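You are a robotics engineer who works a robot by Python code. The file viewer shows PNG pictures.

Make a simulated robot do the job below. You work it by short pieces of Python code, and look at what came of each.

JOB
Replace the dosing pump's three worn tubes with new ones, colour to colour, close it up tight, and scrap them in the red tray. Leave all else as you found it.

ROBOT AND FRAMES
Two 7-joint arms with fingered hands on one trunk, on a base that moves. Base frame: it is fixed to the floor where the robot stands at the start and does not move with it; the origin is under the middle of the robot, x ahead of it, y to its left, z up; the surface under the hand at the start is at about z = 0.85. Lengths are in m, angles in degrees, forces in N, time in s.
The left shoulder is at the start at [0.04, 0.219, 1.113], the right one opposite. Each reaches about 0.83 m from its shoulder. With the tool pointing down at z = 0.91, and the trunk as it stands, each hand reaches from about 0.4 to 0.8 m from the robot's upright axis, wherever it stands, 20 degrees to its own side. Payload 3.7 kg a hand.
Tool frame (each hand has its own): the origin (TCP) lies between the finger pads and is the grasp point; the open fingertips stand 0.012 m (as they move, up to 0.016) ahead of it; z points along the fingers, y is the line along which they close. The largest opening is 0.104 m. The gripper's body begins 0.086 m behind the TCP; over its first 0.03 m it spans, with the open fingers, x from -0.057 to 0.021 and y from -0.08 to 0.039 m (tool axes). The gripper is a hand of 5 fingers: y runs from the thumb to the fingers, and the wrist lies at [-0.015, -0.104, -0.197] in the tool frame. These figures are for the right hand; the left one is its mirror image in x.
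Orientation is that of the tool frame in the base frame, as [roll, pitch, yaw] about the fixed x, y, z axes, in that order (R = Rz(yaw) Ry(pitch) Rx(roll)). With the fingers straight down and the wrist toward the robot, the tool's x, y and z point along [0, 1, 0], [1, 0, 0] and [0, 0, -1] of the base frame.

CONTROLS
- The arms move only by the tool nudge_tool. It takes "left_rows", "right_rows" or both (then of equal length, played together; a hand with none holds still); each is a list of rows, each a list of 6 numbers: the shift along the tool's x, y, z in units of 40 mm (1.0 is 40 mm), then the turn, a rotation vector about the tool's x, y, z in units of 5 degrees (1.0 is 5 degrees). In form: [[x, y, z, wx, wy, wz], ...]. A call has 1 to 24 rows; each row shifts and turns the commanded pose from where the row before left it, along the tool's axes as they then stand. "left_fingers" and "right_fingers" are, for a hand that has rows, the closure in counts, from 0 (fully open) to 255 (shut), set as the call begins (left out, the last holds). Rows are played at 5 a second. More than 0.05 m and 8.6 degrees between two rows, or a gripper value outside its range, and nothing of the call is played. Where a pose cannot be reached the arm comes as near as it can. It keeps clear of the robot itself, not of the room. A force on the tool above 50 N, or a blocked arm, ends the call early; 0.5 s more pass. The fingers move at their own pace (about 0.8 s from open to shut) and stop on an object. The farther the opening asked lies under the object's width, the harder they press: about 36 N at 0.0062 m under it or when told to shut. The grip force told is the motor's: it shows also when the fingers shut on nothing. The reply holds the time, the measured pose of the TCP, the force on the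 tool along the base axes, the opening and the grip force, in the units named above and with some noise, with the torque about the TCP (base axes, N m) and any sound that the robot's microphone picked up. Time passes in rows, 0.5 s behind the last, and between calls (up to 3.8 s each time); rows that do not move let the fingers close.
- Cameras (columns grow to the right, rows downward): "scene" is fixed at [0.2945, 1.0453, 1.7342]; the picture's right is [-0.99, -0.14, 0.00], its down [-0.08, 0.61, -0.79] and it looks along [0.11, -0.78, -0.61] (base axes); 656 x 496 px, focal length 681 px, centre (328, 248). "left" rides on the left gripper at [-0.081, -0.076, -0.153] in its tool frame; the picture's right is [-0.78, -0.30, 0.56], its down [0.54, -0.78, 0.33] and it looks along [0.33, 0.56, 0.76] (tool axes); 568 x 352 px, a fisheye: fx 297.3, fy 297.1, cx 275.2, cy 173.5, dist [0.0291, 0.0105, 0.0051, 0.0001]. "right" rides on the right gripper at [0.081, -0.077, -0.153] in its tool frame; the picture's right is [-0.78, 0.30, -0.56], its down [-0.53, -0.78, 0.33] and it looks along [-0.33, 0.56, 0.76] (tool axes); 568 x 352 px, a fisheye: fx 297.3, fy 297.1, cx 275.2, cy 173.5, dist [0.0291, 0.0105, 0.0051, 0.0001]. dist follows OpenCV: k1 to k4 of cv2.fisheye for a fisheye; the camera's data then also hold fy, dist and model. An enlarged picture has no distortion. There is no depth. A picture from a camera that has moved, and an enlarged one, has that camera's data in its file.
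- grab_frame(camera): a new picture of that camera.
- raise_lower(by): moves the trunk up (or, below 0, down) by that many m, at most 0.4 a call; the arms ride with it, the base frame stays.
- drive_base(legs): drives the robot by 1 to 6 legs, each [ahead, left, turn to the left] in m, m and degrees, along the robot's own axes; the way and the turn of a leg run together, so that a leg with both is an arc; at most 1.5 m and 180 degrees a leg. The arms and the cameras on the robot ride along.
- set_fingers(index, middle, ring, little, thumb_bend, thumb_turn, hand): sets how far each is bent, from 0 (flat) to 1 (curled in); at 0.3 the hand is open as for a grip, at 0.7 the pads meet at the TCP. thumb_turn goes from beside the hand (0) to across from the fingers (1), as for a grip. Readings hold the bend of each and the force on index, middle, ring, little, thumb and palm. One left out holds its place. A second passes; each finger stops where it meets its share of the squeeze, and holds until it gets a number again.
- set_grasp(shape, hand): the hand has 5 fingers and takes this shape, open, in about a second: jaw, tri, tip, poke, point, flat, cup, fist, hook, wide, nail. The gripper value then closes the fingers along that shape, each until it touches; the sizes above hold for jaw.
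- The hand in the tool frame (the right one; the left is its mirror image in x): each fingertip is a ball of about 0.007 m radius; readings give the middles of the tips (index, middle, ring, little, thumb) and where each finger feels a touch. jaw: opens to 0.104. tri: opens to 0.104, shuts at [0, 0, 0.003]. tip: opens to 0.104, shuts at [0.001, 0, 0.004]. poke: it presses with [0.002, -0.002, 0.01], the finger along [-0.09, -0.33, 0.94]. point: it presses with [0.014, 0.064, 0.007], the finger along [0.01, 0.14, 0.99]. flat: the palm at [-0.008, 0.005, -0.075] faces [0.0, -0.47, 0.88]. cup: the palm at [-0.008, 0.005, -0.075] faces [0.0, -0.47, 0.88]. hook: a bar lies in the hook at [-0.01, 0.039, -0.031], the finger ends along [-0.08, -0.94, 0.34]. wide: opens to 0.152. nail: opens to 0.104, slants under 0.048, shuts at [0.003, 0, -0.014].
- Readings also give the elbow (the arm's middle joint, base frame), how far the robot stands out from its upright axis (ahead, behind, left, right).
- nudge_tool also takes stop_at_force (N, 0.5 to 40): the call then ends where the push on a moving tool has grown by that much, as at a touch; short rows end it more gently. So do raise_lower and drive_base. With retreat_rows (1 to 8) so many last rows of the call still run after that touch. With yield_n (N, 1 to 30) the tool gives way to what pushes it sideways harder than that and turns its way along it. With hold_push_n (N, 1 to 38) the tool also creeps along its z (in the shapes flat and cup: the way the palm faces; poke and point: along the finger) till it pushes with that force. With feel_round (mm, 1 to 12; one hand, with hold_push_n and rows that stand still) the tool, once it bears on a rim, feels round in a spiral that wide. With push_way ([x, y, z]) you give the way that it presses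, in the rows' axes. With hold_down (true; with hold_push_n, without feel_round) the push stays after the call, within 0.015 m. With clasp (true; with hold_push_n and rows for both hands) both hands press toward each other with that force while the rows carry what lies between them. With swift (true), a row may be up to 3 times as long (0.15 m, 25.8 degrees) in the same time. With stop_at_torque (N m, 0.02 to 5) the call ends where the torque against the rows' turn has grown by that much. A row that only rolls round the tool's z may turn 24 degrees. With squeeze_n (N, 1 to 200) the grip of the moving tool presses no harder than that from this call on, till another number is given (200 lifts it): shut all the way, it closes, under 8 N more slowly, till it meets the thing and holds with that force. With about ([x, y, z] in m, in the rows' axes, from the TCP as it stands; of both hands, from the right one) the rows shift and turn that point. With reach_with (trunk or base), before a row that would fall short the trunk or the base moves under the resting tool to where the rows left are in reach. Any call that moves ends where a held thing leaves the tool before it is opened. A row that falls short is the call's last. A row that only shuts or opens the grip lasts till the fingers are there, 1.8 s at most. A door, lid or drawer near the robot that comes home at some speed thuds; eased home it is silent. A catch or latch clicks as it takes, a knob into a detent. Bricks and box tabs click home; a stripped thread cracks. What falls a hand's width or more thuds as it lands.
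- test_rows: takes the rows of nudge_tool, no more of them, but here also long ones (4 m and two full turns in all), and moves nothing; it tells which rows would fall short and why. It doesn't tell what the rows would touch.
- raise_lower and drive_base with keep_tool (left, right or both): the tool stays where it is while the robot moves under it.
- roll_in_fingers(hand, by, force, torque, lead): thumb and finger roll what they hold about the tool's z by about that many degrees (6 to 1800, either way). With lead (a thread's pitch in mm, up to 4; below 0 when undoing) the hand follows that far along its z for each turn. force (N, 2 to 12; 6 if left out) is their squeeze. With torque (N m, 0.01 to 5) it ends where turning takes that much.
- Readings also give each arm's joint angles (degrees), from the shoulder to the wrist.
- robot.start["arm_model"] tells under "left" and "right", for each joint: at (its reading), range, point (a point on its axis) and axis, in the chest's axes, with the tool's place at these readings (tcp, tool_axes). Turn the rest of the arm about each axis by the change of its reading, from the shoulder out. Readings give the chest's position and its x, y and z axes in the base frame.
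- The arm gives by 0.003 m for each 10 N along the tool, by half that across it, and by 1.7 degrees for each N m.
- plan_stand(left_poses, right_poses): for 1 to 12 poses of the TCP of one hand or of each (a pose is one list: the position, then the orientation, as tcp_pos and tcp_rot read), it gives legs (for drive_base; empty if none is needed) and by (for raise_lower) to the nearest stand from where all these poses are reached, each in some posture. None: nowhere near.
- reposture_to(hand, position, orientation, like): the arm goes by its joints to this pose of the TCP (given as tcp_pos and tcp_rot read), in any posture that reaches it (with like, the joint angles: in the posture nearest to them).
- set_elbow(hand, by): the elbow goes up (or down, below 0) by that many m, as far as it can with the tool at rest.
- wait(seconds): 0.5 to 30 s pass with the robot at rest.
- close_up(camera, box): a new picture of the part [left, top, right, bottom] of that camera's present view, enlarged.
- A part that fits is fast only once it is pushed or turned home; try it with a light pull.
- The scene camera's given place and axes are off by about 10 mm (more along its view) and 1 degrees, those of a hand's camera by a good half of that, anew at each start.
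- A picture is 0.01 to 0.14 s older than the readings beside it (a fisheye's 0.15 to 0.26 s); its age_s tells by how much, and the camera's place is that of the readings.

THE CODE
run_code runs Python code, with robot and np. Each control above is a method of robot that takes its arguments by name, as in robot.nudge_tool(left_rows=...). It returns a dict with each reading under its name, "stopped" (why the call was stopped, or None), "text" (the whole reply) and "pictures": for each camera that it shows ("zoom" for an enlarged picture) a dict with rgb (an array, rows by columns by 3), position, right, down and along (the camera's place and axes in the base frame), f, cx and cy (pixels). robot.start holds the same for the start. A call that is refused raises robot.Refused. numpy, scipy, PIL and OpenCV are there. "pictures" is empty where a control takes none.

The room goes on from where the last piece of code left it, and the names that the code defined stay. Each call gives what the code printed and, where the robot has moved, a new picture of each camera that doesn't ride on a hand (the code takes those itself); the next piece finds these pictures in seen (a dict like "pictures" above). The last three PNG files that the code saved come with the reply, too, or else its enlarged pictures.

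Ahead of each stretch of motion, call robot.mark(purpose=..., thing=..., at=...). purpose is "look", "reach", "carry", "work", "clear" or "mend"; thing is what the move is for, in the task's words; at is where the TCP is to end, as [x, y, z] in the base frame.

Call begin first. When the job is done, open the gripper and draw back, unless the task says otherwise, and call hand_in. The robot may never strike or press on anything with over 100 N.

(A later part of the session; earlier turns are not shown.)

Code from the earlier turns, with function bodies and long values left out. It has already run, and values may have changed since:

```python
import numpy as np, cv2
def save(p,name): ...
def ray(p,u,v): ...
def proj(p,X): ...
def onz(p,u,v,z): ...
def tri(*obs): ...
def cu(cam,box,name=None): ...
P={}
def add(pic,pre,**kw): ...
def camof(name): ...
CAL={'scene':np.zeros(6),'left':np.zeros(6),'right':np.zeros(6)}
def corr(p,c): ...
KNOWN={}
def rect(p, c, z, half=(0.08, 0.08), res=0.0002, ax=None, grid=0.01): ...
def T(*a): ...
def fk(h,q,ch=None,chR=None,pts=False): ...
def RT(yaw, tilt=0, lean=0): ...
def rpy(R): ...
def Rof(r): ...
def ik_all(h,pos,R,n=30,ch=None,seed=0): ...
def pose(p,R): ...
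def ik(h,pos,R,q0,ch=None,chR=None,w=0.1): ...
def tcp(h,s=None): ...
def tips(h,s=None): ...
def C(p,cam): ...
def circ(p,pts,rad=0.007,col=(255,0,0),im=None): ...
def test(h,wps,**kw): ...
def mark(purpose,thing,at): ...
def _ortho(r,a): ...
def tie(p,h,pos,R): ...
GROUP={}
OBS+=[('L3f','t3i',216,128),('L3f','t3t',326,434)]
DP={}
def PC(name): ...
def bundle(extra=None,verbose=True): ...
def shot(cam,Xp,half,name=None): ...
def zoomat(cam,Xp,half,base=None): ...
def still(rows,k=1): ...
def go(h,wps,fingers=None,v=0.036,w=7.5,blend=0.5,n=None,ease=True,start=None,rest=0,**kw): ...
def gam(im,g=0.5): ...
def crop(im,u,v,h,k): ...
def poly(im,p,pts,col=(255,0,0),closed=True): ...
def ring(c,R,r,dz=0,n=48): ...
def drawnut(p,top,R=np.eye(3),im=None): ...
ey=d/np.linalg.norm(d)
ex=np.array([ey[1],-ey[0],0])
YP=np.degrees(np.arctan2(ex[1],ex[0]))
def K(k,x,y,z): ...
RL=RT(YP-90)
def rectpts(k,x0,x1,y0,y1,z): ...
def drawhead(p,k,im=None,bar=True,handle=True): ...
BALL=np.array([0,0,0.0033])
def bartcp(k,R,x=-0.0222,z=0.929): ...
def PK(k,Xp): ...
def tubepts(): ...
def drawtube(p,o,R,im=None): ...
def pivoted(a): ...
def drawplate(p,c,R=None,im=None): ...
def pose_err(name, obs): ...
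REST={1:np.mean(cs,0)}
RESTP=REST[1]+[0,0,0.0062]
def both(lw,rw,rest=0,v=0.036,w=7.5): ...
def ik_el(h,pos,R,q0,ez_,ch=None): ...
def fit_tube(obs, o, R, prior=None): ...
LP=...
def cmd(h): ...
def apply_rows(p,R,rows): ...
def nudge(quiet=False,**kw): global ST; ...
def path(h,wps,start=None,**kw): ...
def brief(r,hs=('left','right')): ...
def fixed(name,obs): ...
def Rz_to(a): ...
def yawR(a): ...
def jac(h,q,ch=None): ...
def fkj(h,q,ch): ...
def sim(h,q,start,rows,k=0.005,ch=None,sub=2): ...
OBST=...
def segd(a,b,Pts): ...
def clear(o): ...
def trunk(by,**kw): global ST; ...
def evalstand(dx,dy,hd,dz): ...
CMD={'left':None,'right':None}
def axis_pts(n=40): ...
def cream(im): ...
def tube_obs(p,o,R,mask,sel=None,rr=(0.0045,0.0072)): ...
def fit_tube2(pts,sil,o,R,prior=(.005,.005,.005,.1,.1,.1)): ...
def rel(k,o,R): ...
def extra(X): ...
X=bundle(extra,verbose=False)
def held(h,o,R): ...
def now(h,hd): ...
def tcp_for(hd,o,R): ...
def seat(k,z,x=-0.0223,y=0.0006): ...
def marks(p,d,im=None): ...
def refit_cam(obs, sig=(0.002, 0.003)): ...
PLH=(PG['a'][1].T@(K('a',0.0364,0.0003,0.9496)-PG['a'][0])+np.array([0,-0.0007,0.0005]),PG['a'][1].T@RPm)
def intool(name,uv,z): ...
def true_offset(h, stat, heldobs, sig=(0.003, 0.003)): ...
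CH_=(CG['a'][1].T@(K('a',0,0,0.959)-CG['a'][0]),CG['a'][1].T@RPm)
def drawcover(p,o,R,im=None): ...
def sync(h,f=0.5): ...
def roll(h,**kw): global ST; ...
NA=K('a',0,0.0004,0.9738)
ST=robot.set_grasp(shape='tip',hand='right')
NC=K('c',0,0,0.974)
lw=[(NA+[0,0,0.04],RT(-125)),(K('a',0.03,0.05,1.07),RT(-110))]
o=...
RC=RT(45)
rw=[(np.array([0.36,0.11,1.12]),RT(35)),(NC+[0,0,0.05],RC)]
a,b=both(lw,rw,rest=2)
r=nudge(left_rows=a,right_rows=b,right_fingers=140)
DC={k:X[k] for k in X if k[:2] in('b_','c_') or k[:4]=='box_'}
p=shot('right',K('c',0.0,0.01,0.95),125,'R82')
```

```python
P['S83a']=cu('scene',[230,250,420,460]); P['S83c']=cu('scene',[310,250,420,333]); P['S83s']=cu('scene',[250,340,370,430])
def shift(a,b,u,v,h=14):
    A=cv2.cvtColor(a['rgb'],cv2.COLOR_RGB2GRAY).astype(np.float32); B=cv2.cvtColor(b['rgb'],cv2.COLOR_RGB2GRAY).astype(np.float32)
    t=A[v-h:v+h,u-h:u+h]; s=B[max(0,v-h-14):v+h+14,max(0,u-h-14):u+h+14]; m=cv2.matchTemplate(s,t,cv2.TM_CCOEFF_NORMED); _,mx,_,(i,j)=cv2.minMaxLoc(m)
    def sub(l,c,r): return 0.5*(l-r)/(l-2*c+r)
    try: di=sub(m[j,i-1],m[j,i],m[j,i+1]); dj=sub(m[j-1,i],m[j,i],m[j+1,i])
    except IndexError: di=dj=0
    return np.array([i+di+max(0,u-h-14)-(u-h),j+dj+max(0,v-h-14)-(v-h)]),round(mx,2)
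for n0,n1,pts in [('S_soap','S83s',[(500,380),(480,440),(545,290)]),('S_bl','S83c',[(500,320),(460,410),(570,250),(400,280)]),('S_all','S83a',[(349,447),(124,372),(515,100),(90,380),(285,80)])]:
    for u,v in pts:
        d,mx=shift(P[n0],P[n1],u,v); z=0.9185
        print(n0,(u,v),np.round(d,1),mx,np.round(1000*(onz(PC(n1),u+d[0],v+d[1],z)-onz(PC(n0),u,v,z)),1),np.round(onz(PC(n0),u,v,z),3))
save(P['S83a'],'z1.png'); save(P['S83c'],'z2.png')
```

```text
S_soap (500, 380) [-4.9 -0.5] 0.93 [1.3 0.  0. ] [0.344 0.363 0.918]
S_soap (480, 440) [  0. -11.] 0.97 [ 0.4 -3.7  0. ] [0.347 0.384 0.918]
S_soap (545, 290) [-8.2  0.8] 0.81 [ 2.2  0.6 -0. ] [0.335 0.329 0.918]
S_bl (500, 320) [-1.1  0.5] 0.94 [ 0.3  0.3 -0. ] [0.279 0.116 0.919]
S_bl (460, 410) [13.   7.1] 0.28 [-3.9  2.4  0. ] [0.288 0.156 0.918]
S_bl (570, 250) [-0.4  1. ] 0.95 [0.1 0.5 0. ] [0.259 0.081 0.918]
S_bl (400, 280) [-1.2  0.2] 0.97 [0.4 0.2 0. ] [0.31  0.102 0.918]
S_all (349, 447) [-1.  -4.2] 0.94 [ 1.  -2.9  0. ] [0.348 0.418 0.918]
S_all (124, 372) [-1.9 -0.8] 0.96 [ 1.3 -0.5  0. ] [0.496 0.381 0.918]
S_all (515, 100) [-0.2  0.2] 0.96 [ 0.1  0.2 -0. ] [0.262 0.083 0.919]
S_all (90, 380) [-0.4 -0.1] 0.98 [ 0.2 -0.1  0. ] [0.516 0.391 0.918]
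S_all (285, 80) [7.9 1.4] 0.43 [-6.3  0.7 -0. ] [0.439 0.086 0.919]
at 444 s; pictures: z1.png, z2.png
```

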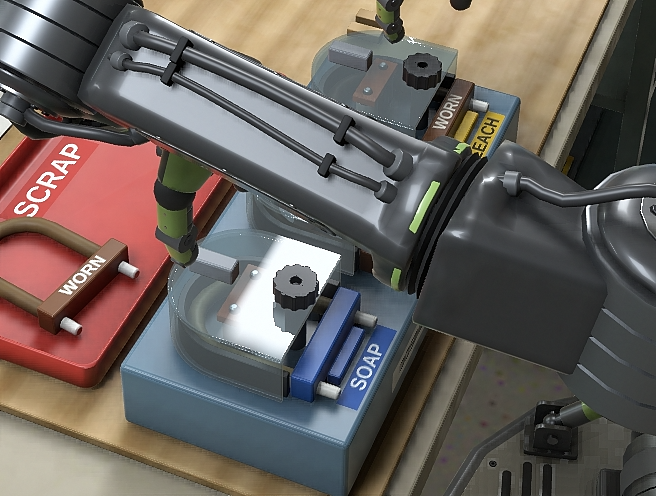

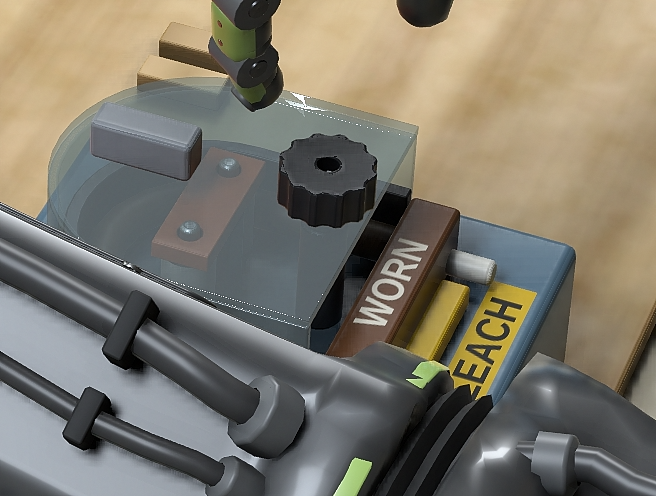

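```python
np.set_printoptions(precision=4,suppress=True,linewidth=200)
print({k:np.round(v,4).tolist() for k,v in X.items()})
print('KNOWN',list(KNOWN)); print(CAL); print(DP); print(GROUP)
print(list(P)); print([o for o in OBS if o[0].startswith('R')][:60])
print(BALL,PLH,CH_,REST,RESTP,YP,ex,ey,NC)
print(LP)
print(ST.keys())
```

```text
0.9372], 'a_lNR': [0.3276, 0.3238, 0.9192], 'a_lNL': [0.3458, 0.3907, 0.9191], 'b_knob': [0.3615, 0.2317, 0.9765], 'b_pinR': [0.3924, 0.2073, 0.9516], 'b_pinL': [0.4006, 0.2376, 0.9519], 'b_hFR': [0.4292, 0.2081, 0.972], 'b_hFL': [0.4318, 0.2181, 0.9726], 'b_hNR': [0.3994, 0.2162, 0.972], 'b_hNL': [0.4025, 0.2265, 0.9719], 'b_bFR': [0.3365, 0.1957, 0.9367], 'b_bNR': [0.323, 0.2002, 0.937], 'b_bFL': [0.3575, 0.2749, 0.937], 'b_bNL': [0.3436, 0.278, 0.9366], 'b_lNR': [0.2981, 0.2128, 0.9188], 'b_lNL': [0.3161, 0.2801, 0.9188], 'c_knob': [0.3321, 0.1216, 0.9769], 'c_pinR': [0.3628, 0.097, 0.952], 'c_bFR': [0.3068, 0.085, 0.9368], 'c_bNR': [0.2934, 0.0898, 0.9373], 'c_bFL': [0.3282, 0.1634, 0.937], 'c_bNL': [0.3141, 0.1676, 0.937], 'c_lNR': [0.2687, 0.1027, 0.9189], 'c_lNL': [0.2867, 0.1697, 0.919], 'c_pinL': [0.371, 0.1273, 0.9518], 'box_NL': [0.3477, 0.4176, 0.918], 'box_FL': [0.4979, 0.3777, 0.9172], 'box_NR': [0.2584, 0.0779, 0.9182], 'box_FR': [0.4061, 0.0384, 0.9183], 'blue_bFR': [0.7357, 0.1787, 0.8796], 'blue_bNR': [0.7207, 0.1764, 0.8796], 'blue_bFL': [0.7223, 0.2578, 0.8802], 'blue_bNL': [0.7074, 0.2557, 0.8805], 'blue_tipR': [0.7055, 0.1827, 0.8672], 'blue_tipL': [0.6956, 0.2448, 0.8674], 'tray_FL': [0.6761, 0.3152, 0.8827], 'tray_NL': [0.5284, 0.3561, 0.8826], 'tray_FR': [0.5925, 0.0023, 0.8828], 'tray_NR': [0.4429, 0.0439, 0.8828], 'yel_tipL': [0.4983, -0.1744, 0.871], 'yel_tipR': [0.4469, -0.1444, 0.8686], 'yel_bFR': [0.4243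, -0.1608, 0.8813], 'yel_bFL': [0.4902, -0.2008, 0.8842], 'pink_tipL': [0.3454, -0.2016, 0.8679], 'pink_tipR': [0.3149, -0.1473, 0.8671], 'pink_bFR': [0.2865, -0.1591, 0.8768], 'pink_bFL': [0.3252, -0.2199, 0.882], 'a_stud': [0.391, 0.3427, 0.9731], 'a_wRi': [0.3684, 0.3089, 0.9393], 'a_wRo': [0.3677, 0.3047, 0.939], 'a_wRib': [0.3682, 0.3092, 0.9201], 'a_lFR': [0.3415, 0.3198, 0.9185], 'a_kkFR': [0.3547, 0.3312, 0.9272], 'a_kkNR': [0.3475, 0.3325, 0.9272], 'a_wLi': [0.3888, 0.3834, 0.9388], 'a_wLo': [0.39, 0.3877, 0.9387], 'a_wLob': [0.3891, 0.388, 0.9204], 'a_lFL': [0.3587, 0.3873, 0.919], 'a_kkNL': [0.3583, 0.3736, 0.9275], 'a_kkFL': [0.3666, 0.3713, 0.927], 'Lf_i': [0.4731, 0.3824, 1.1653], 'Lf_t': [0.356, 0.3836, 1.1662], 'Rf_i': [0.4805, 0.0469, 1.1822], 'Rf_t': [0.3649, 0.0409, 1.1837], 'Rf_m': [0.4816, 0.0299, 1.1814], 'Rf_r': [0.4822, 0.0132, 1.1859], 'Sl_i': [0.4731, 0.3824, 1.1653], 'Sl_t': [0.356, 0.3836, 1.1662], 'Sr_i': [0.4805, 0.0469, 1.1822], 't3i': [0.3836, 0.3148, 0.9712], 't3t': [0.3975, 0.3702, 0.9724]}
KNOWN ['Lf_i', 'Lf_t', 'Rf_i', 'Rf_t', 'Rf_m', 'Rf_r', 'Sl_i', 'Sl_t', 'Sr_i', 't3i', 't3t']
{'scene': array([ 0.0065, -0.0058,  0.0222,  0.0104,  0.0165, -0.0075]), 'left': array([ 0.0001, -0.0045,  0.0018, -0.0057, -0.0007,  0.0135]), 'right': array([ 0.0017, -0.0004,  0.0014, -0.0106, -0.0041,  0.0035])}
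{'L0': array([ 0.0009, -0.0002,  0.0002, -0.0006,  0.001 , -0.0015]), 'L2': array([ 0.0002,  0.0009,  0.0014, -0.0026,  0.001 ,  0.0005]), 'L3': array([-0.0002, -0.0002, -0.0003,  0.0003,  0.    ,  0.0005]), 'R0': array([-0.0002, -0.0002, -0.0004, -0.0005, -0.0004,  0.0006]), 'L4': array([ 0.0004, -0.0006, -0.    ,  0.0005,  0.0003, -0.0001]), 'L5': array([-0.0001, -0.0001, -0.    ,  0.0001, -0.0001, -0.    ]), 'L7': array([ 0.0007, -0.0006,  0.0001,  0.0005,  0.0006, -0.0001]), 'L11': array([-0.    , -0.0007, -0.0002,  0.0006, -0.0002,  0.0002]), 'L18': array([-0.0002,  0.0003,  0.0001, -0.0003, -0.0012,  0.0026]), 'L49': array([-0.0012, -0.0012,  0.0006,  0.0011, -0.    , -0.0017])}
{'L_soap': 'L0', 'R_bl': 'R0', 'L_soft': 'L0', 'R_soft': 'R0', 'R_rest': 'R0', 'L_all': 'L0', 'L0': 'L0', 'R0': 'R0', 'L_blue': 'L0', 'R_blue': 'R0', 'L_floor': 'L0', 'R_floor': 'R0', 'L1': 'L0', 'L2': 'L2', 'L2a': 'L2', 'L2b': 'L2', 'L2c': 'L2', 'L3a': 'L3', 'L3b': 'L3', 'L3c': 'L3', 'L7': 'L7', 'L4': 'L4', 'L5': 'L5', 'L18': 'L18', 'L11': 'L11', 'L49': 'L49', 'L50a': 'L49', 'L50b': 'L49'}
['S_all', 'S_soap', 'L_soap', 'R_bl', 'L_soft', 'R_soft', 'R_rest', 'S_soft', 'S_bl', 'L_all', 'L0', 'R0', 'S0', 'S_blue', 'L_blue', 'R_blue', 'S_hand', 'S_pink', 'S_sign', 'S_floor', 'L_floor', 'R_floor', 'L1', 'Lf_i', 'Lf_t', 'Rf_i', 'Rf_t', 'Sf_l', 'Sf_r', 'L2', 'L2a', 'L2b', 'L2c', 'S_new', 'L3a', 'S3', 'L3b', 'L3c', 'L3f', 'L4', 'S4', 'L5', 'S5', 'L6', 'S6', 'S7', 'L7', 'R_rest2', 'S_rest', 'L8', 'L9', 'L10', 'L11', 'L12', 'L13', 'L14', 'S14', 'L15', 'L16', 'L17', 'L18', 'S18', 'L19', 'S19', 'L20', 'S20', 'L21', 'S21', 'S22', 'R22', 'L22', 'L23', 'S24', 'S25', 'L26', 'L27', 'S27', 'L28', 'L29', 'S29', 'L30', 'L31', 'L32', 'S33', 'L34', 'S35', 'S36', 'R36', 'L36', 'L37', 'L38', 'S38', 'L39', 'L40', 'S40',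 'L41', 'S41', 'L42', 'S42', 'L43', 'L44', 'S45', 'L46', 'S46', 'L47', 'S47', 'L48', 'L49', 'S49', 'L50a', 'L50b', 'S51', 'L51', 'L52a', 'L52b', 'S53', 'S54', 'L54a', 'L54b', 'S55', 'S56', 'L56', 'S57', 'L57', 'S58', 'L58', 'L59', 'S59', 'L60', 'L61', 'L62', 'S62', 'L63', 'L64', 'L65', 'S65', 'L66', 'S66', 'L67', 'S67', 'L68', 'L69', 'S69', 'L70', 'L71', 'S70', 'L72', 'S72', 'L73', 'L74', 'L75', 'L76', 'S75', 'S77', 'S78', 'L78', 'S79', 'L79', 'L80', 'S80', 'L81', 'R82', 'S82', 'S83a', 'S83c', 'S83s']
[('R_soft', 'b_knob', 153, 277), ('R_soft', 'b_pinL', 256, 184), ('R_soft', 'b_pinR', 329, 244), ('R_soft', 'b_hFL', 373, 127), ('R_soft', 'b_hFR', 397, 147), ('R_soft', 'b_hNL', 285, 181), ('R_soft', 'b_hNR', 308, 203), ('R_soft', 'b_bFL', 24, 249), ('R_soft', 'b_bFR', 244, 408), ('R_soft', 'b_bNR', 195, 441), ('R_soft', 'b_lNR', 99, 502), ('R_bl', 'c_knob', 295, 273), ('R_bl', 'c_pinL', 346, 174), ('R_bl', 'c_pinR', 402, 219), ('R_bl', 'c_hFL', 437, 123), ('R_bl', 'c_hFR', 456, 137), ('R_bl', 'c_hNL', 380, 179), ('R_bl', 'c_hNR', 398, 195), ('R_bl', 'c_bFL', 184, 243), ('R_bl', 'c_bNL', 146, 273), ('R_bl', 'c_bFR', 343, 366), ('R_bl', 'c_bNR', 310, 396), ('R_bl', 'c_lNL', 90, 343), ('R_bl', 'c_lNR', 237, 446), ('R_bl', 'box_FR', 553, 182), ('R_bl', 'box_NR', 283, 492), ('R_blue', 'blue_bFL', 175, 268), ('R_blue', 'blue_bNL', 156, 296), ('R_blue', 'blue_bFR', 418, 403), ('R_blue', 'blue_bNR', 403, 436), ('R_blue', 'blue_tipL', 160, 367), ('R_blue', 'blue_tipR', 353, 472), ('R0', 'tray_FL', 107, 58), ('R0', 'tray_NL', 36, 100), ('R0', 'tray_FR', 226, 183), ('R0', 'tray_NR', 168, 248), ('Rf_i', 'Rf_i', 275.7166666666667, 246.13333333333333), ('Rf_t', 'Rf_t', 266.25, 263.8833333333333), ('Rf_i', 'Rf_m', 391.68333333333334, 333.7), ('Rf_i', 'Rf_r', 528.95, 396.4166666666667),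 ('R_rest', 'pink_tipL', 360, 443), ('R_rest', 'pink_tipR', 250, 483)]
[0.     0.     0.0033] (array([ 0.0001, -0.0001,  0.001 ]), array([[ 1.    ,  0.0001, -0.0017],
       [ 0.0001, -1.    , -0.0017],
       [-0.0017,  0.0017, -1.    ]])) (array([-0.0562, -0.0004,  0.012 ]), array([[ 1.    , -0.0051,  0.0017],
       [-0.0051, -1.    , -0.0052],
       [ 0.0018,  0.0052, -1.    ]])) {1: array([ 0.3883, -0.0566,  0.872 ])} [ 0.3883 -0.0566  0.8782] -14.906696399819664 [ 0.9663 -0.2572  0.    ] [0.2572 0.9663 0.    ] [0.3321 0.1216 0.974 ]
{'FR': [0.00725, -0.0405, 0.0185], 'FL': [0.00725, 0.0405, 0.0185], 'NR': [-0.00725, -0.0405, 0.0185], 'NL': [-0.00725, 0.0405, 0.0185], 'nl': [-0.00725, 0.0405, 0], 'nr': [-0.00725, -0.0405, 0], 'fl': [0.00725, 0.0405, 0], 'fr': [0.00725, -0.0405, 0], 'tL': [-0.0215, 0.0312, 0.0065], 'tR': [-0.0215, -0.0312, 0.0065]}
dict_keys(['stopped', 'text', 'clock', 'left_tcp_pos', 'left_tcp_rot', 'left_contact_force', 'left_mean force', 'left_moment', 'left_opening', 'left_grasp_force', 'left_shape', 'left_bend', 'left_finger forces', 'left_fingertips', 'left_joint angles', 'left_elbow', 'right_tcp_pos', 'right_tcp_rot', 'right_contact_force', 'right_mean force', 'right_moment', 'right_opening', 'right_grasp_force', 'right_shape', 'right_bend', 'right_finger forces', 'right_fingertips', 'right_joint angles', 'right_elbow', "left joints allow a turn about the tool's z of", "right joints allow a turn about the tool's z of", 'trunk travel left (down, up)', 'robot x, y, heading', 'stands out', 'chest position', 'chest axes', 'pictures'])
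at 444 s; pictures: none, as the robot has not moved
```

```python
p=shot('right',K('c',0.015,0,0.95),110,'R84'); im=marks(p,{k:v for k,v in X.items() if k.startswith('c_')}); save(im,'a.png')
s=shot('scene',K('c',0.02,0,0.95),55,'S84'); im=marks(s,{k:v for k,v in X.items() if k.startswith('c_') or k.startswith('box')}); save(im,'b.png')
g=robot.grab_frame(camera='scene')['pictures']['scene']; save(g,'c.png')
```

```text
c_knob (307, 237); c_pinR (363, 283); c_bFR (230, 375); c_bNR (191, 378); c_bFL (219, 156); c_bNL (182, 154); c_lNR (95, 373); c_lNL (97, 178); c_pinL (353, 205); 
c_knob (395, 194); c_pinR (295, 196); c_bFR (483, 227); c_bNR (527, 240); c_bFL (389, 395); c_bNL (437, 410); c_lNR (602, 323); c_lNL (529, 471); c_pinL (256, 259); box_NR (640, 274); box_FR (174, 147);
at 444 s; pictures: a.png, b.png, c.png
```

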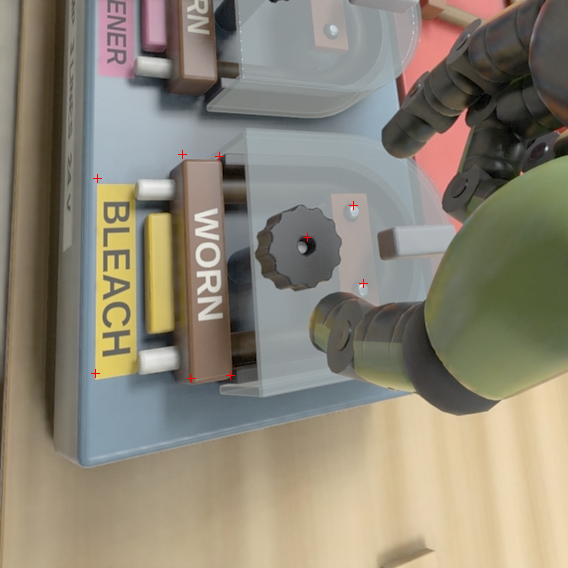

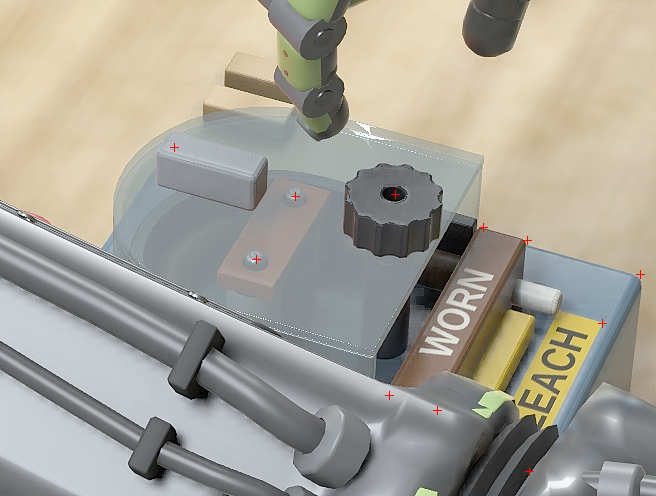

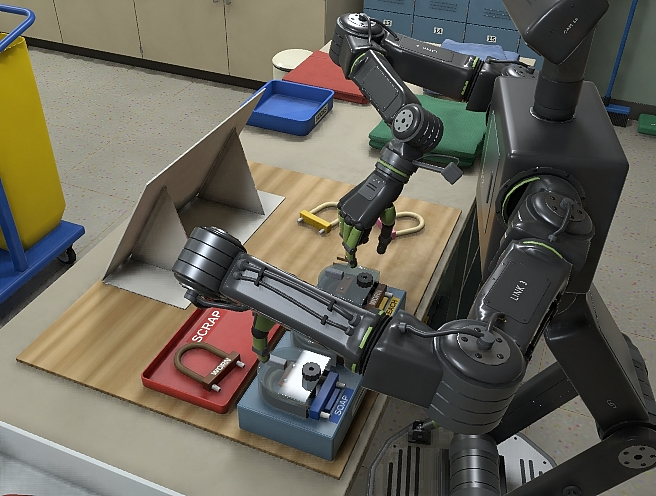

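```python
tp=tips('right'); print(tp, ST['right_fingertips'])
mid=(tp[0]+tp[4])/2
p=shot('right',mid,70,'R84f'); im=gam(p['rgb'],0.7)
def ball(im,p,c,r=0.007,col=(255,0,0)):
    v=c-p['position']; v/=np.linalg.norm(v); a=np.cross(v,[0.3,0.2,1]); a/=np.linalg.norm(a); b=np.cross(v,a)
    t=np.linspace(0,2*np.pi,40); return poly(im,p,c+r*(np.cos(t)[:,None]*a+np.sin(t)[:,None]*b),col)
for i in (0,1,4): ball(im,p,tp[i])
save(im,'a.png')
s=shot('scene',mid,35,'S84f'); im=gam(s['rgb'],0.7)
for i in (0,1,4): ball(im,s,tp[i])
save(im,'b.png')
```

```text
[[0.3523 0.141  1.0206]
 [0.3348 0.1107 1.0708]
 [0.3433 0.0969 1.0797]
 [0.3523 0.0872 1.085 ]
 [0.3092 0.0969 1.0213]] [[0.0004, 0.0301, 0.0031], [-0.0087, -0.0039, -0.0469], [-0.0245, -0.0078, -0.0557], [-0.0377, -0.0083, -0.061], [-0.0002, -0.0315, 0.0028]]
at 444 s; pictures: a.png, b.png
```

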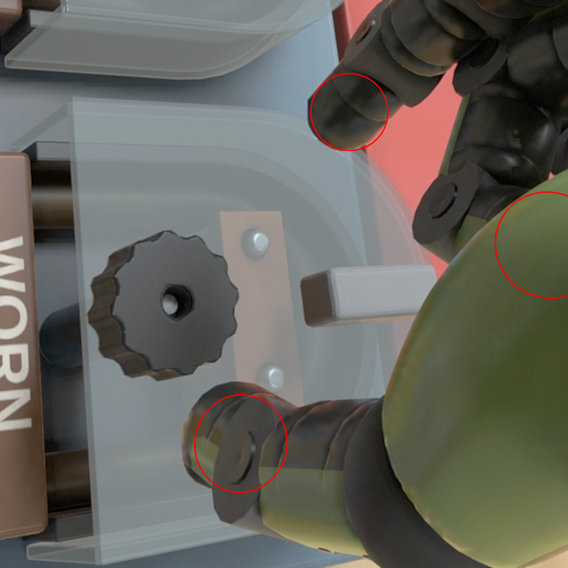

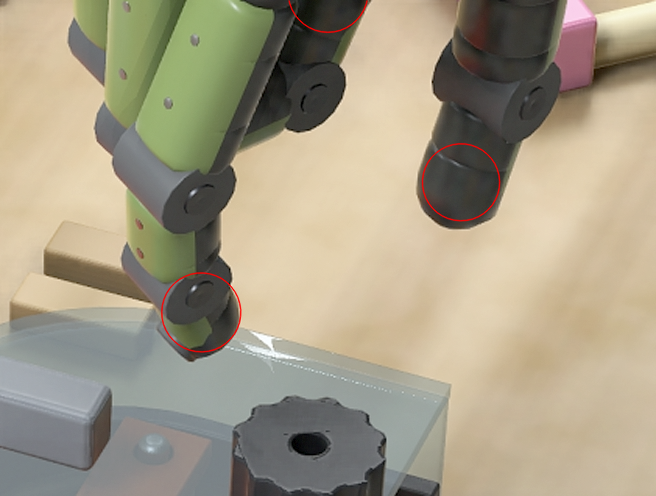

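```python
print(cmd('right')[0],tcp('right')[0])
RC=RT(45)
NC=K('c',0.0002,-0.0008,0.974)
mark('reach','bleach cover nut',NC)
r=go('right',[(NC,RC)],n=7,rest=2)
tp=tips('right'); mid=(tp[0]+tp[4])/2
p=shot('right',K('c',0,0,0.972),55,'R85'); im=drawnut(p,K('c',0,0,0.9764)); im=circ(p,[tp[0],tp[4]],col=(0,255,255),im=im); save(im,'a.png')
s=shot('scene',K('c',0,0,0.972),28,'S85'); im=drawnut(s,K('c',0,0,0.9764)); im=circ(s,[tp[0],tp[4]],col=(0,255,255),im=im); save(im,'b.png')
print(PK('c',mid))
```

```text
[0.3321 0.1216 1.024 ] [0.3313 0.1194 1.0239]
   right_mean force: [0.01, -0.01, -0.15]
t=445.9 right [0.3323, 0.1171, 0.9757] [-179.7, 0.1, 135.1] F [0.4, -0.6, -1.2] M [0.01, 0.02, 0.03] open 0.0446 grip 0.0 ff [0.0, 0.0, 0.0, 0.0, 0.1, 0.0] q [  97.   11.  -99.  133. -127.   74.  -96.] el [0.3999, -0.2278, 1.2237] chest z 1.1904
   meas-cmd mm [ 0.2 -3.7  1.7] deg [-0.3  0.1  0.1]
[  0.9  -4.9 972.8]
at 446 s; pictures: scene, a.png, b.png
```

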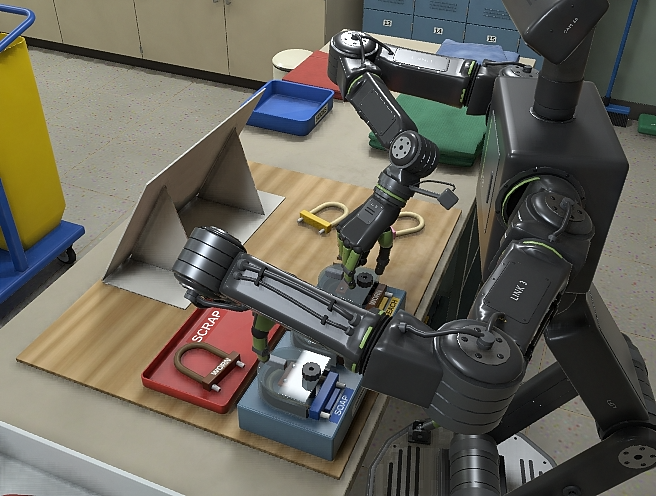

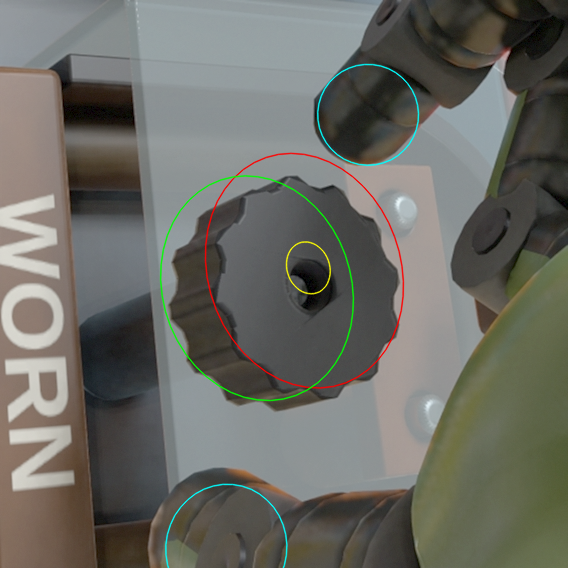

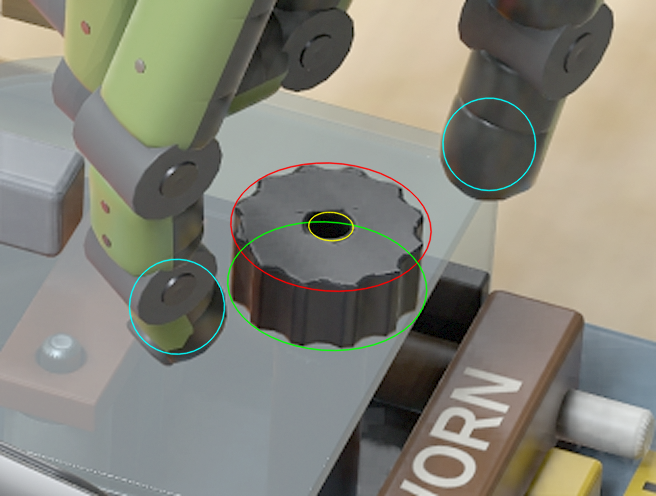

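```python
tp=tips('right')
x=true_offset('right',[('R85',K('c',0,0,0.9764),309,287),('R85',X['c_pinL'],402,210),('R85',X['c_pinR'],428,414)],[(PC('S85'),tp[4],488,149),(PC('S85'),tp[0],178,312)])
mid=(tp[0]+tp[4])/2+x[:3]; print(PK('c',mid))
print(proj(PC('R85'),[X['c_pinL'],X['c_pinR']]))
```

```text
true-read (pump axes, mm) [-0.6  2.1  1. ] deg [-0.04 -0.03  0.  ] rms 0.54
[  0.3  -2.8 973.8]
[[400.136  196.0805]
 [431.0074 401.0101]]
at 446 s; pictures: none, as the robot has not moved
```

```python
CMD['right']=(tcp('right')[0]+x[:3],RC)
NC=K('c',0,0,0.9742)
mark('reach','bleach cover nut',NC)
go('right',[(NC,RC)],n=2,ease=False,quiet=True)
r=nudge(right_rows=[[0]*6]*4,right_fingers=255,squeeze_n=20)
print(r['text'])
```

```text
right_mean force: [-0.89, 0.05, 0.28]
   right_touch: [[-0.0016, 0.0149, 0.0036], -, -, -, [-0.0007, -0.0139, 0.0031]]
t=448.7 right [0.3303, 0.1203, 0.9723] [-179.7, 0.2, 135.2] F [-2.0, 0.9, 0.4] M [-0.01, 0.0, -0.03] open 0.0237 grip 8.7 ff [8.0, 0.1, 0.0, 0.1, 9.1, 0.0] q [  97.   11.  -99.  132. -128.   74.  -95.] el [0.3978, -0.2264, 1.224] chest z 1.1899
   meas-cmd mm [-1.8 -1.3 -1.9] deg [-0.4  0.1  0.2]
clock: 448.7
left_tcp_pos: [0.4329, 0.382, 1.07]
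left_tcp_rot: [-179.8, -0.1, -20.0]
left_contact_force: [0.8, 0.3, 1.0]
left_mean force: [0.02, -0.15, 0.15]
left_moment: [-0.01, 0.03, -0.01]
left_opening: 0.0508
left_grasp_force: 0.1
left_shape: tip
left_bend: [0.5, 0.93, 0.95, 0.97, 0.5, 1.0]
left_finger forces: [0.0, 0.1, 0.1, 0.0, 0.1, 0.0]
left_fingertips: [[0.0001, 0.0332, 0.0042], [0.0093, -0.004, -0.0469], [0.0249, -0.0072, -0.0554], [0.0354, -0.0081, -0.0628], [-0.0004, -0.0336, 0.0027]]
left_joint angles: [106.0, 71.5, -96.0, 90.7, 132.3, -97.5, -85.1]
left_elbow: [0.2014, 0.5503, 1.2219]
right_tcp_pos: [0.3303, 0.1203, 0.9723]
right_tcp_rot: [-179.7, 0.2, 135.2]
right_contact_force: [-2.0, 0.9, 0.4]
right_mean force: [-0.89, 0.05, 0.28]
right_moment: [-0.01, 0.0, -0.03]
right_opening: 0.0237
right_grasp_force: 8.7
right_shape: tip
right_bend: [0.6, 0.99, 1.0, 1.0, 0.62, 1.0]
right_finger forces: [8.0, 0.1, 0.0, 0.1, 9.1, 0.0]
right_fingertips: [[0.0004, 0.0185, 0.0044], [-0.0091, -0.0045, -0.0555], [-0.0247, -0.0054, -0.0633], [-0.0363, -0.0067, -0.0675], [0.0, -0.0191, 0.0032]]
right_touch: [[-0.0016, 0.0149, 0.0036], -, -, -, [-0.0007, -0.0139, 0.0031]]
right_joint angles: [96.6, 10.7, -98.9, 132.2, -127.7, 73.6, -95.3]
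right_elbow: [0.3978, -0.2264, 1.224]
right joints allow a turn about the tool's z of: [340.0, -50.0]
trunk travel left (down, up): [-0.427, 0.044]
robot x, y, heading: [0.0397, 0.0315, 0.3]
stands out: [0.49, 0.324, 0.577, 0.327]
chest position: [0.0463, 0.0375, 1.1899]
chest axes: [[1.0, 0.0, -0.0015], [0.0, 1.0, -0.002], [0.0015, 0.002, 1.0]]
at 449 s; pictures: scene
```

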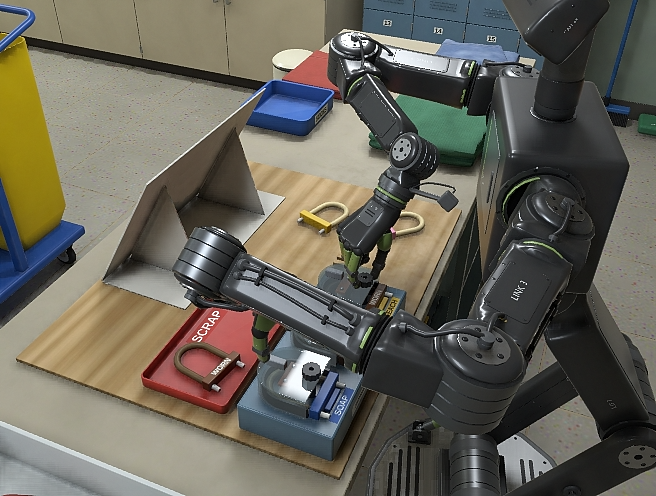

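```python
mark('work','bleach cover nut: unscrew',NC)
s0=shot('scene',K('c',0,0,0.972),28,'S86a')
r=nudge(right_rows=[[0,0,0,0,0,-0.6]]*3)
r=nudge(right_rows=[[0,0,0,0,0,-0.8]]*6)
s1=shot('scene',K('c',0,0,0.972),28,'S86b')
save(np.hstack([gam(s0['rgb'],0.6),gam(s1['rgb'],0.6)]),'a.png')
```

```text
right_touch: [[-0.0012, 0.0152, 0.0038], -, -, -, [-0.0002, -0.0139, 0.0034]]
t=449.8 right [0.3302, 0.1199, 0.9723] [-179.7, 0.0, 143.8] F [-1.7, -0.1, 0.3] M [0.0, -0.03, -0.02] open 0.0228 grip 10.0 ff [8.1, 0.1, 0.0, 0.1, 9.6, 0.0] q [  97.   13. -100.  132. -127.   66. -105.] el [0.397, -0.2368, 1.2275] chest z 1.1922
   meas-cmd mm [-1.9 -1.7 -1.9] deg [-0.2  0.2 -0.2]
   right_touch: [[-0.0008, 0.0147, 0.0044], -, -, -, [-0.001, -0.013, 0.0038]]
t=451.5 right [0.3307, 0.1199, 0.9742] [180.0, -0.1, 168.0] F [-1.1, -2.4, -0.7] M [-0.04, 0.03, -0.01] open 0.0231 grip 14.2 ff [8.6, 0.1, 0.1, 0.0, 10.8, 0.0] q [  99.   18. -103.  127. -113.   46. -138.] el [0.3903, -0.263, 1.2395] chest z 1.1916
   meas-cmd mm [-1.4 -1.7  0. ] deg [0.  0.1 0. ]
at 451 s; pictures: scene, a.png
```

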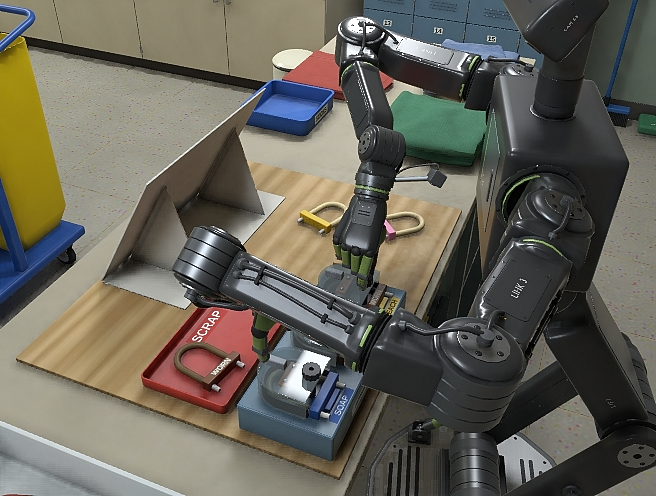

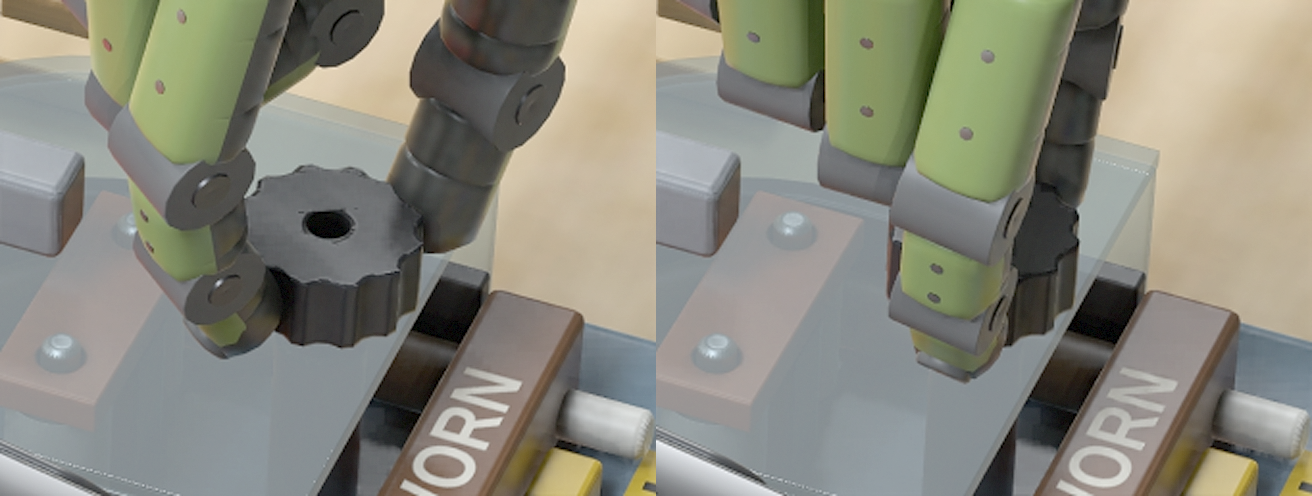

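```python
r=roll('right',by=-1800,lead=-0.8,force=8)
s1=shot('scene',K('c',0,0,0.972),28,'S87'); save(drawnut(s1,K('c',0,0,0.9764)),'a.png')
p=shot('right',K('c',0,0,0.972),55,'R87'); save(drawnut(p,K('c',0,0,0.9764)),'b.png')
```

```text
right_mean force: [-0.19, 0.12, -0.03]
>> fingers rolled: -890.0
>> strokes: 6
t=525.3 right [0.3329, 0.1203, 0.9774] [179.8, 0.4, 157.3] F [0.8, -0.2, -0.9] M [-0.01, -0.03, -0.02] open 0.0331 grip 0.1 ff [0.0, 0.0, 0.1, 0.0, 0.1, 0.0] q [ 108.   14. -109.  130. -122.   46. -115.] el [0.3828, -0.2431, 1.2822] chest z 1.1926
at 525 s; pictures: scene, a.png, b.png
```

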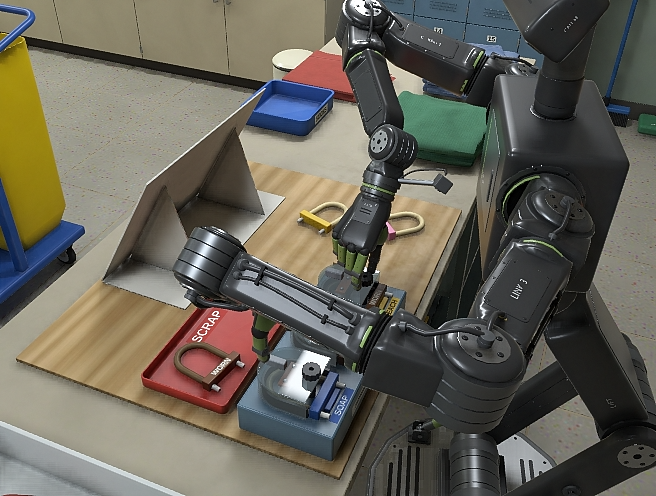

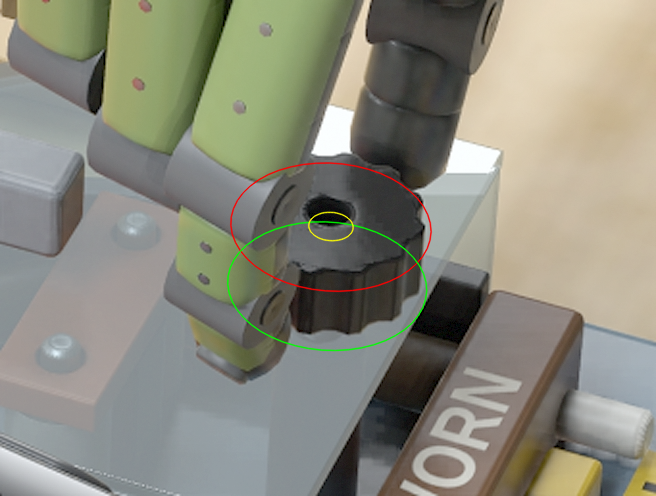

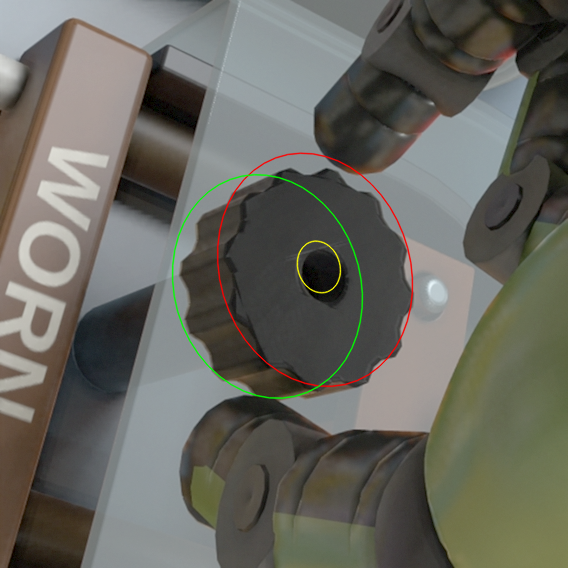

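```python
r=roll('right',by=-900,lead=-1.0,force=6)
s1=shot('scene',K('c',0,0,0.976),28,'S88'); save(drawnut(s1,K('c',0,0,0.9764)),'a.png')
p=shot('right',K('c',0,0,0.976),55,'R88'); save(drawnut(p,K('c',0,0,0.9764)),'b.png')
```

```text
STOPPED: it has come off its thread and is still held
   right_touch: [[0.0006, 0.0125, 0.0043], -, -, -, [0.0002, -0.0144, 0.0021]]
>> fingers rolled: -720.0
>> strokes: 5
t=584.6 right [0.334, 0.1206, 0.984] [179.5, 0.5, 156.8] F [-0.6, -0.1, -0.8] M [-0.04, -0.01, 0.0] open 0.0222 grip 6.0 ff [5.1, 0.0, 0.0, 0.1, 5.7, 0.0] q [ 110.   14. -109.  130. -121.   45. -114.] el [0.3805, -0.2437, 1.2937] chest z 1.1926
at 585 s; pictures: scene, a.png, b.png
```

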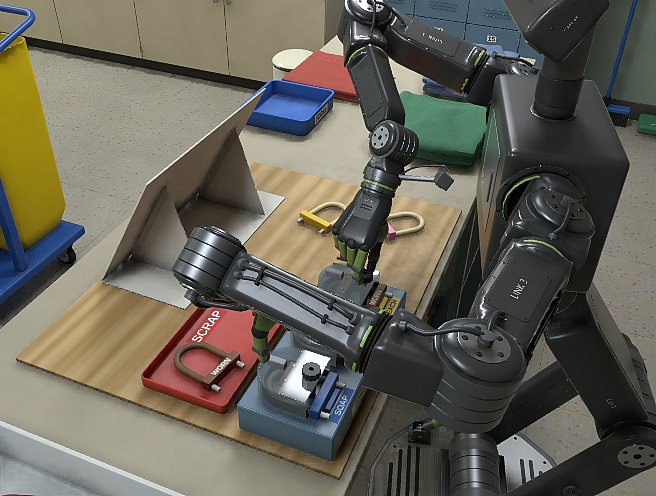

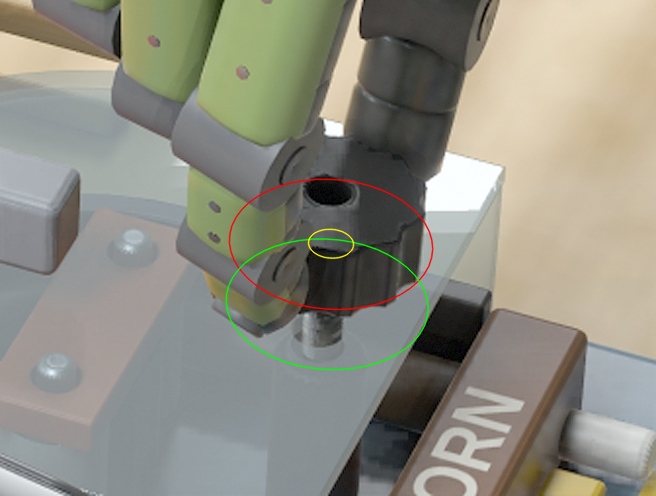

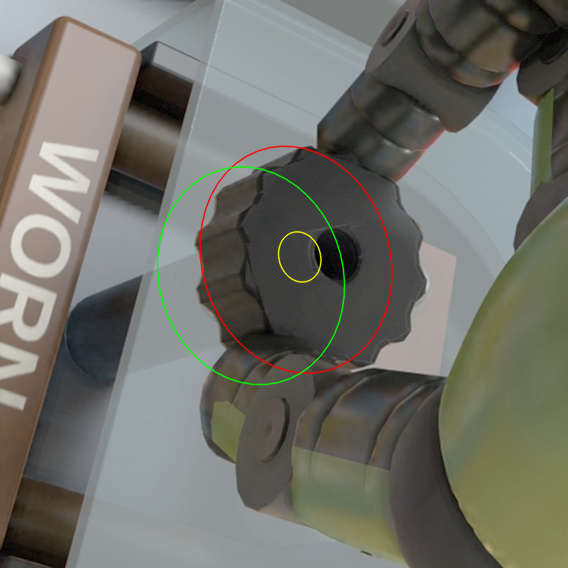

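```python
print(OBST)
NUTP=np.array([0.472,-0.045,0.8657])
p0,R0_=tcp('right'); CMD['right']=(p0,R0_)
RN=RT(60)
rw=[(p0+[0,0,0.035],R0_),(np.r_[p0[:2]+0.35*(NUTP-p0)[:2],1.025],RT(65)),(NUTP+[0,0,0.07],RN),(NUTP+[0,0,0.012],RN)]
o=sim('right',ST['right_joint angles'],cmd('right'),path('right',rw)); print(len(o),np.round(o[-1][0]),max(x[2] for x in o),clear(o))
HC=K('c',0.0565,0,0.9712)
print(RL,RT(YP-90))
lw=[(K('b',0.06,0,1.06),RL),(HC+[0,0,0.035],RL)]
o=sim('left',ST['left_joint angles'],cmd('left'),path('left',lw+[(HC,RL)])); print(len(o),np.round(o[-1][0]),max(x[2] for x in o),clear(o)); print(np.round(o[-1][1],3))
s=C(robot.grab_frame(camera='scene')['pictures']['scene'],'scene')
s=shot('scene',[0.44,-0.08,0.862],75,'S89'); save(marks(s,{'nut':NUTP*[1,1,0]+[0,0,0.8612],'rest':REST[1]}),'a.png')
```

```text
[[0.3909 0.3419 0.977 ]
 [0.445  0.3275 0.973 ]
 [0.3904 0.3907 0.96  ]
 [0.3662 0.2999 0.96  ]
 [0.3614 0.2316 0.977 ]
 [0.4155 0.2172 0.973 ]
 [0.3609 0.2804 0.96  ]
 [0.3367 0.1895 0.96  ]
 [0.332  0.1215 0.977 ]
 [0.3862 0.1071 0.973 ]
 [0.3316 0.1703 0.96  ]
 [0.3074 0.0795 0.96  ]
 [0.4    0.575  0.94  ]
 [0.5    0.55   0.94  ]
 [0.6    0.52   0.94  ]
 [0.7    0.118  1.13  ]
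 [0.775  0.095  1.    ]]
12 [  98.   42. -124.  114. -112.   26. -156.] 4.855501027536023e-10 0.2001253177764586
[[ 0.9663 -0.2572  0.    ]
 [-0.2572 -0.9663  0.    ]
 [ 0.      0.     -1.    ]] [[ 0.9663 -0.2572  0.    ]
 [-0.2572 -0.9663  0.    ]
 [ 0.      0.     -1.    ]]
12 [  95.   47. -100.  119.  114.  -53.  -43.] 7.633831725274183e-11 0.15488441830999655
[[0.085 0.186 1.194]
 [0.086 0.255 1.194]
 [0.151 0.324 1.199]
 [0.318 0.471 1.21 ]
 [0.365 0.389 1.198]
 [0.427 0.202 1.172]
 [0.418 0.17  1.128]]
nut (249, 288); rest (431, 271);
at 585 s; pictures: a.png
```

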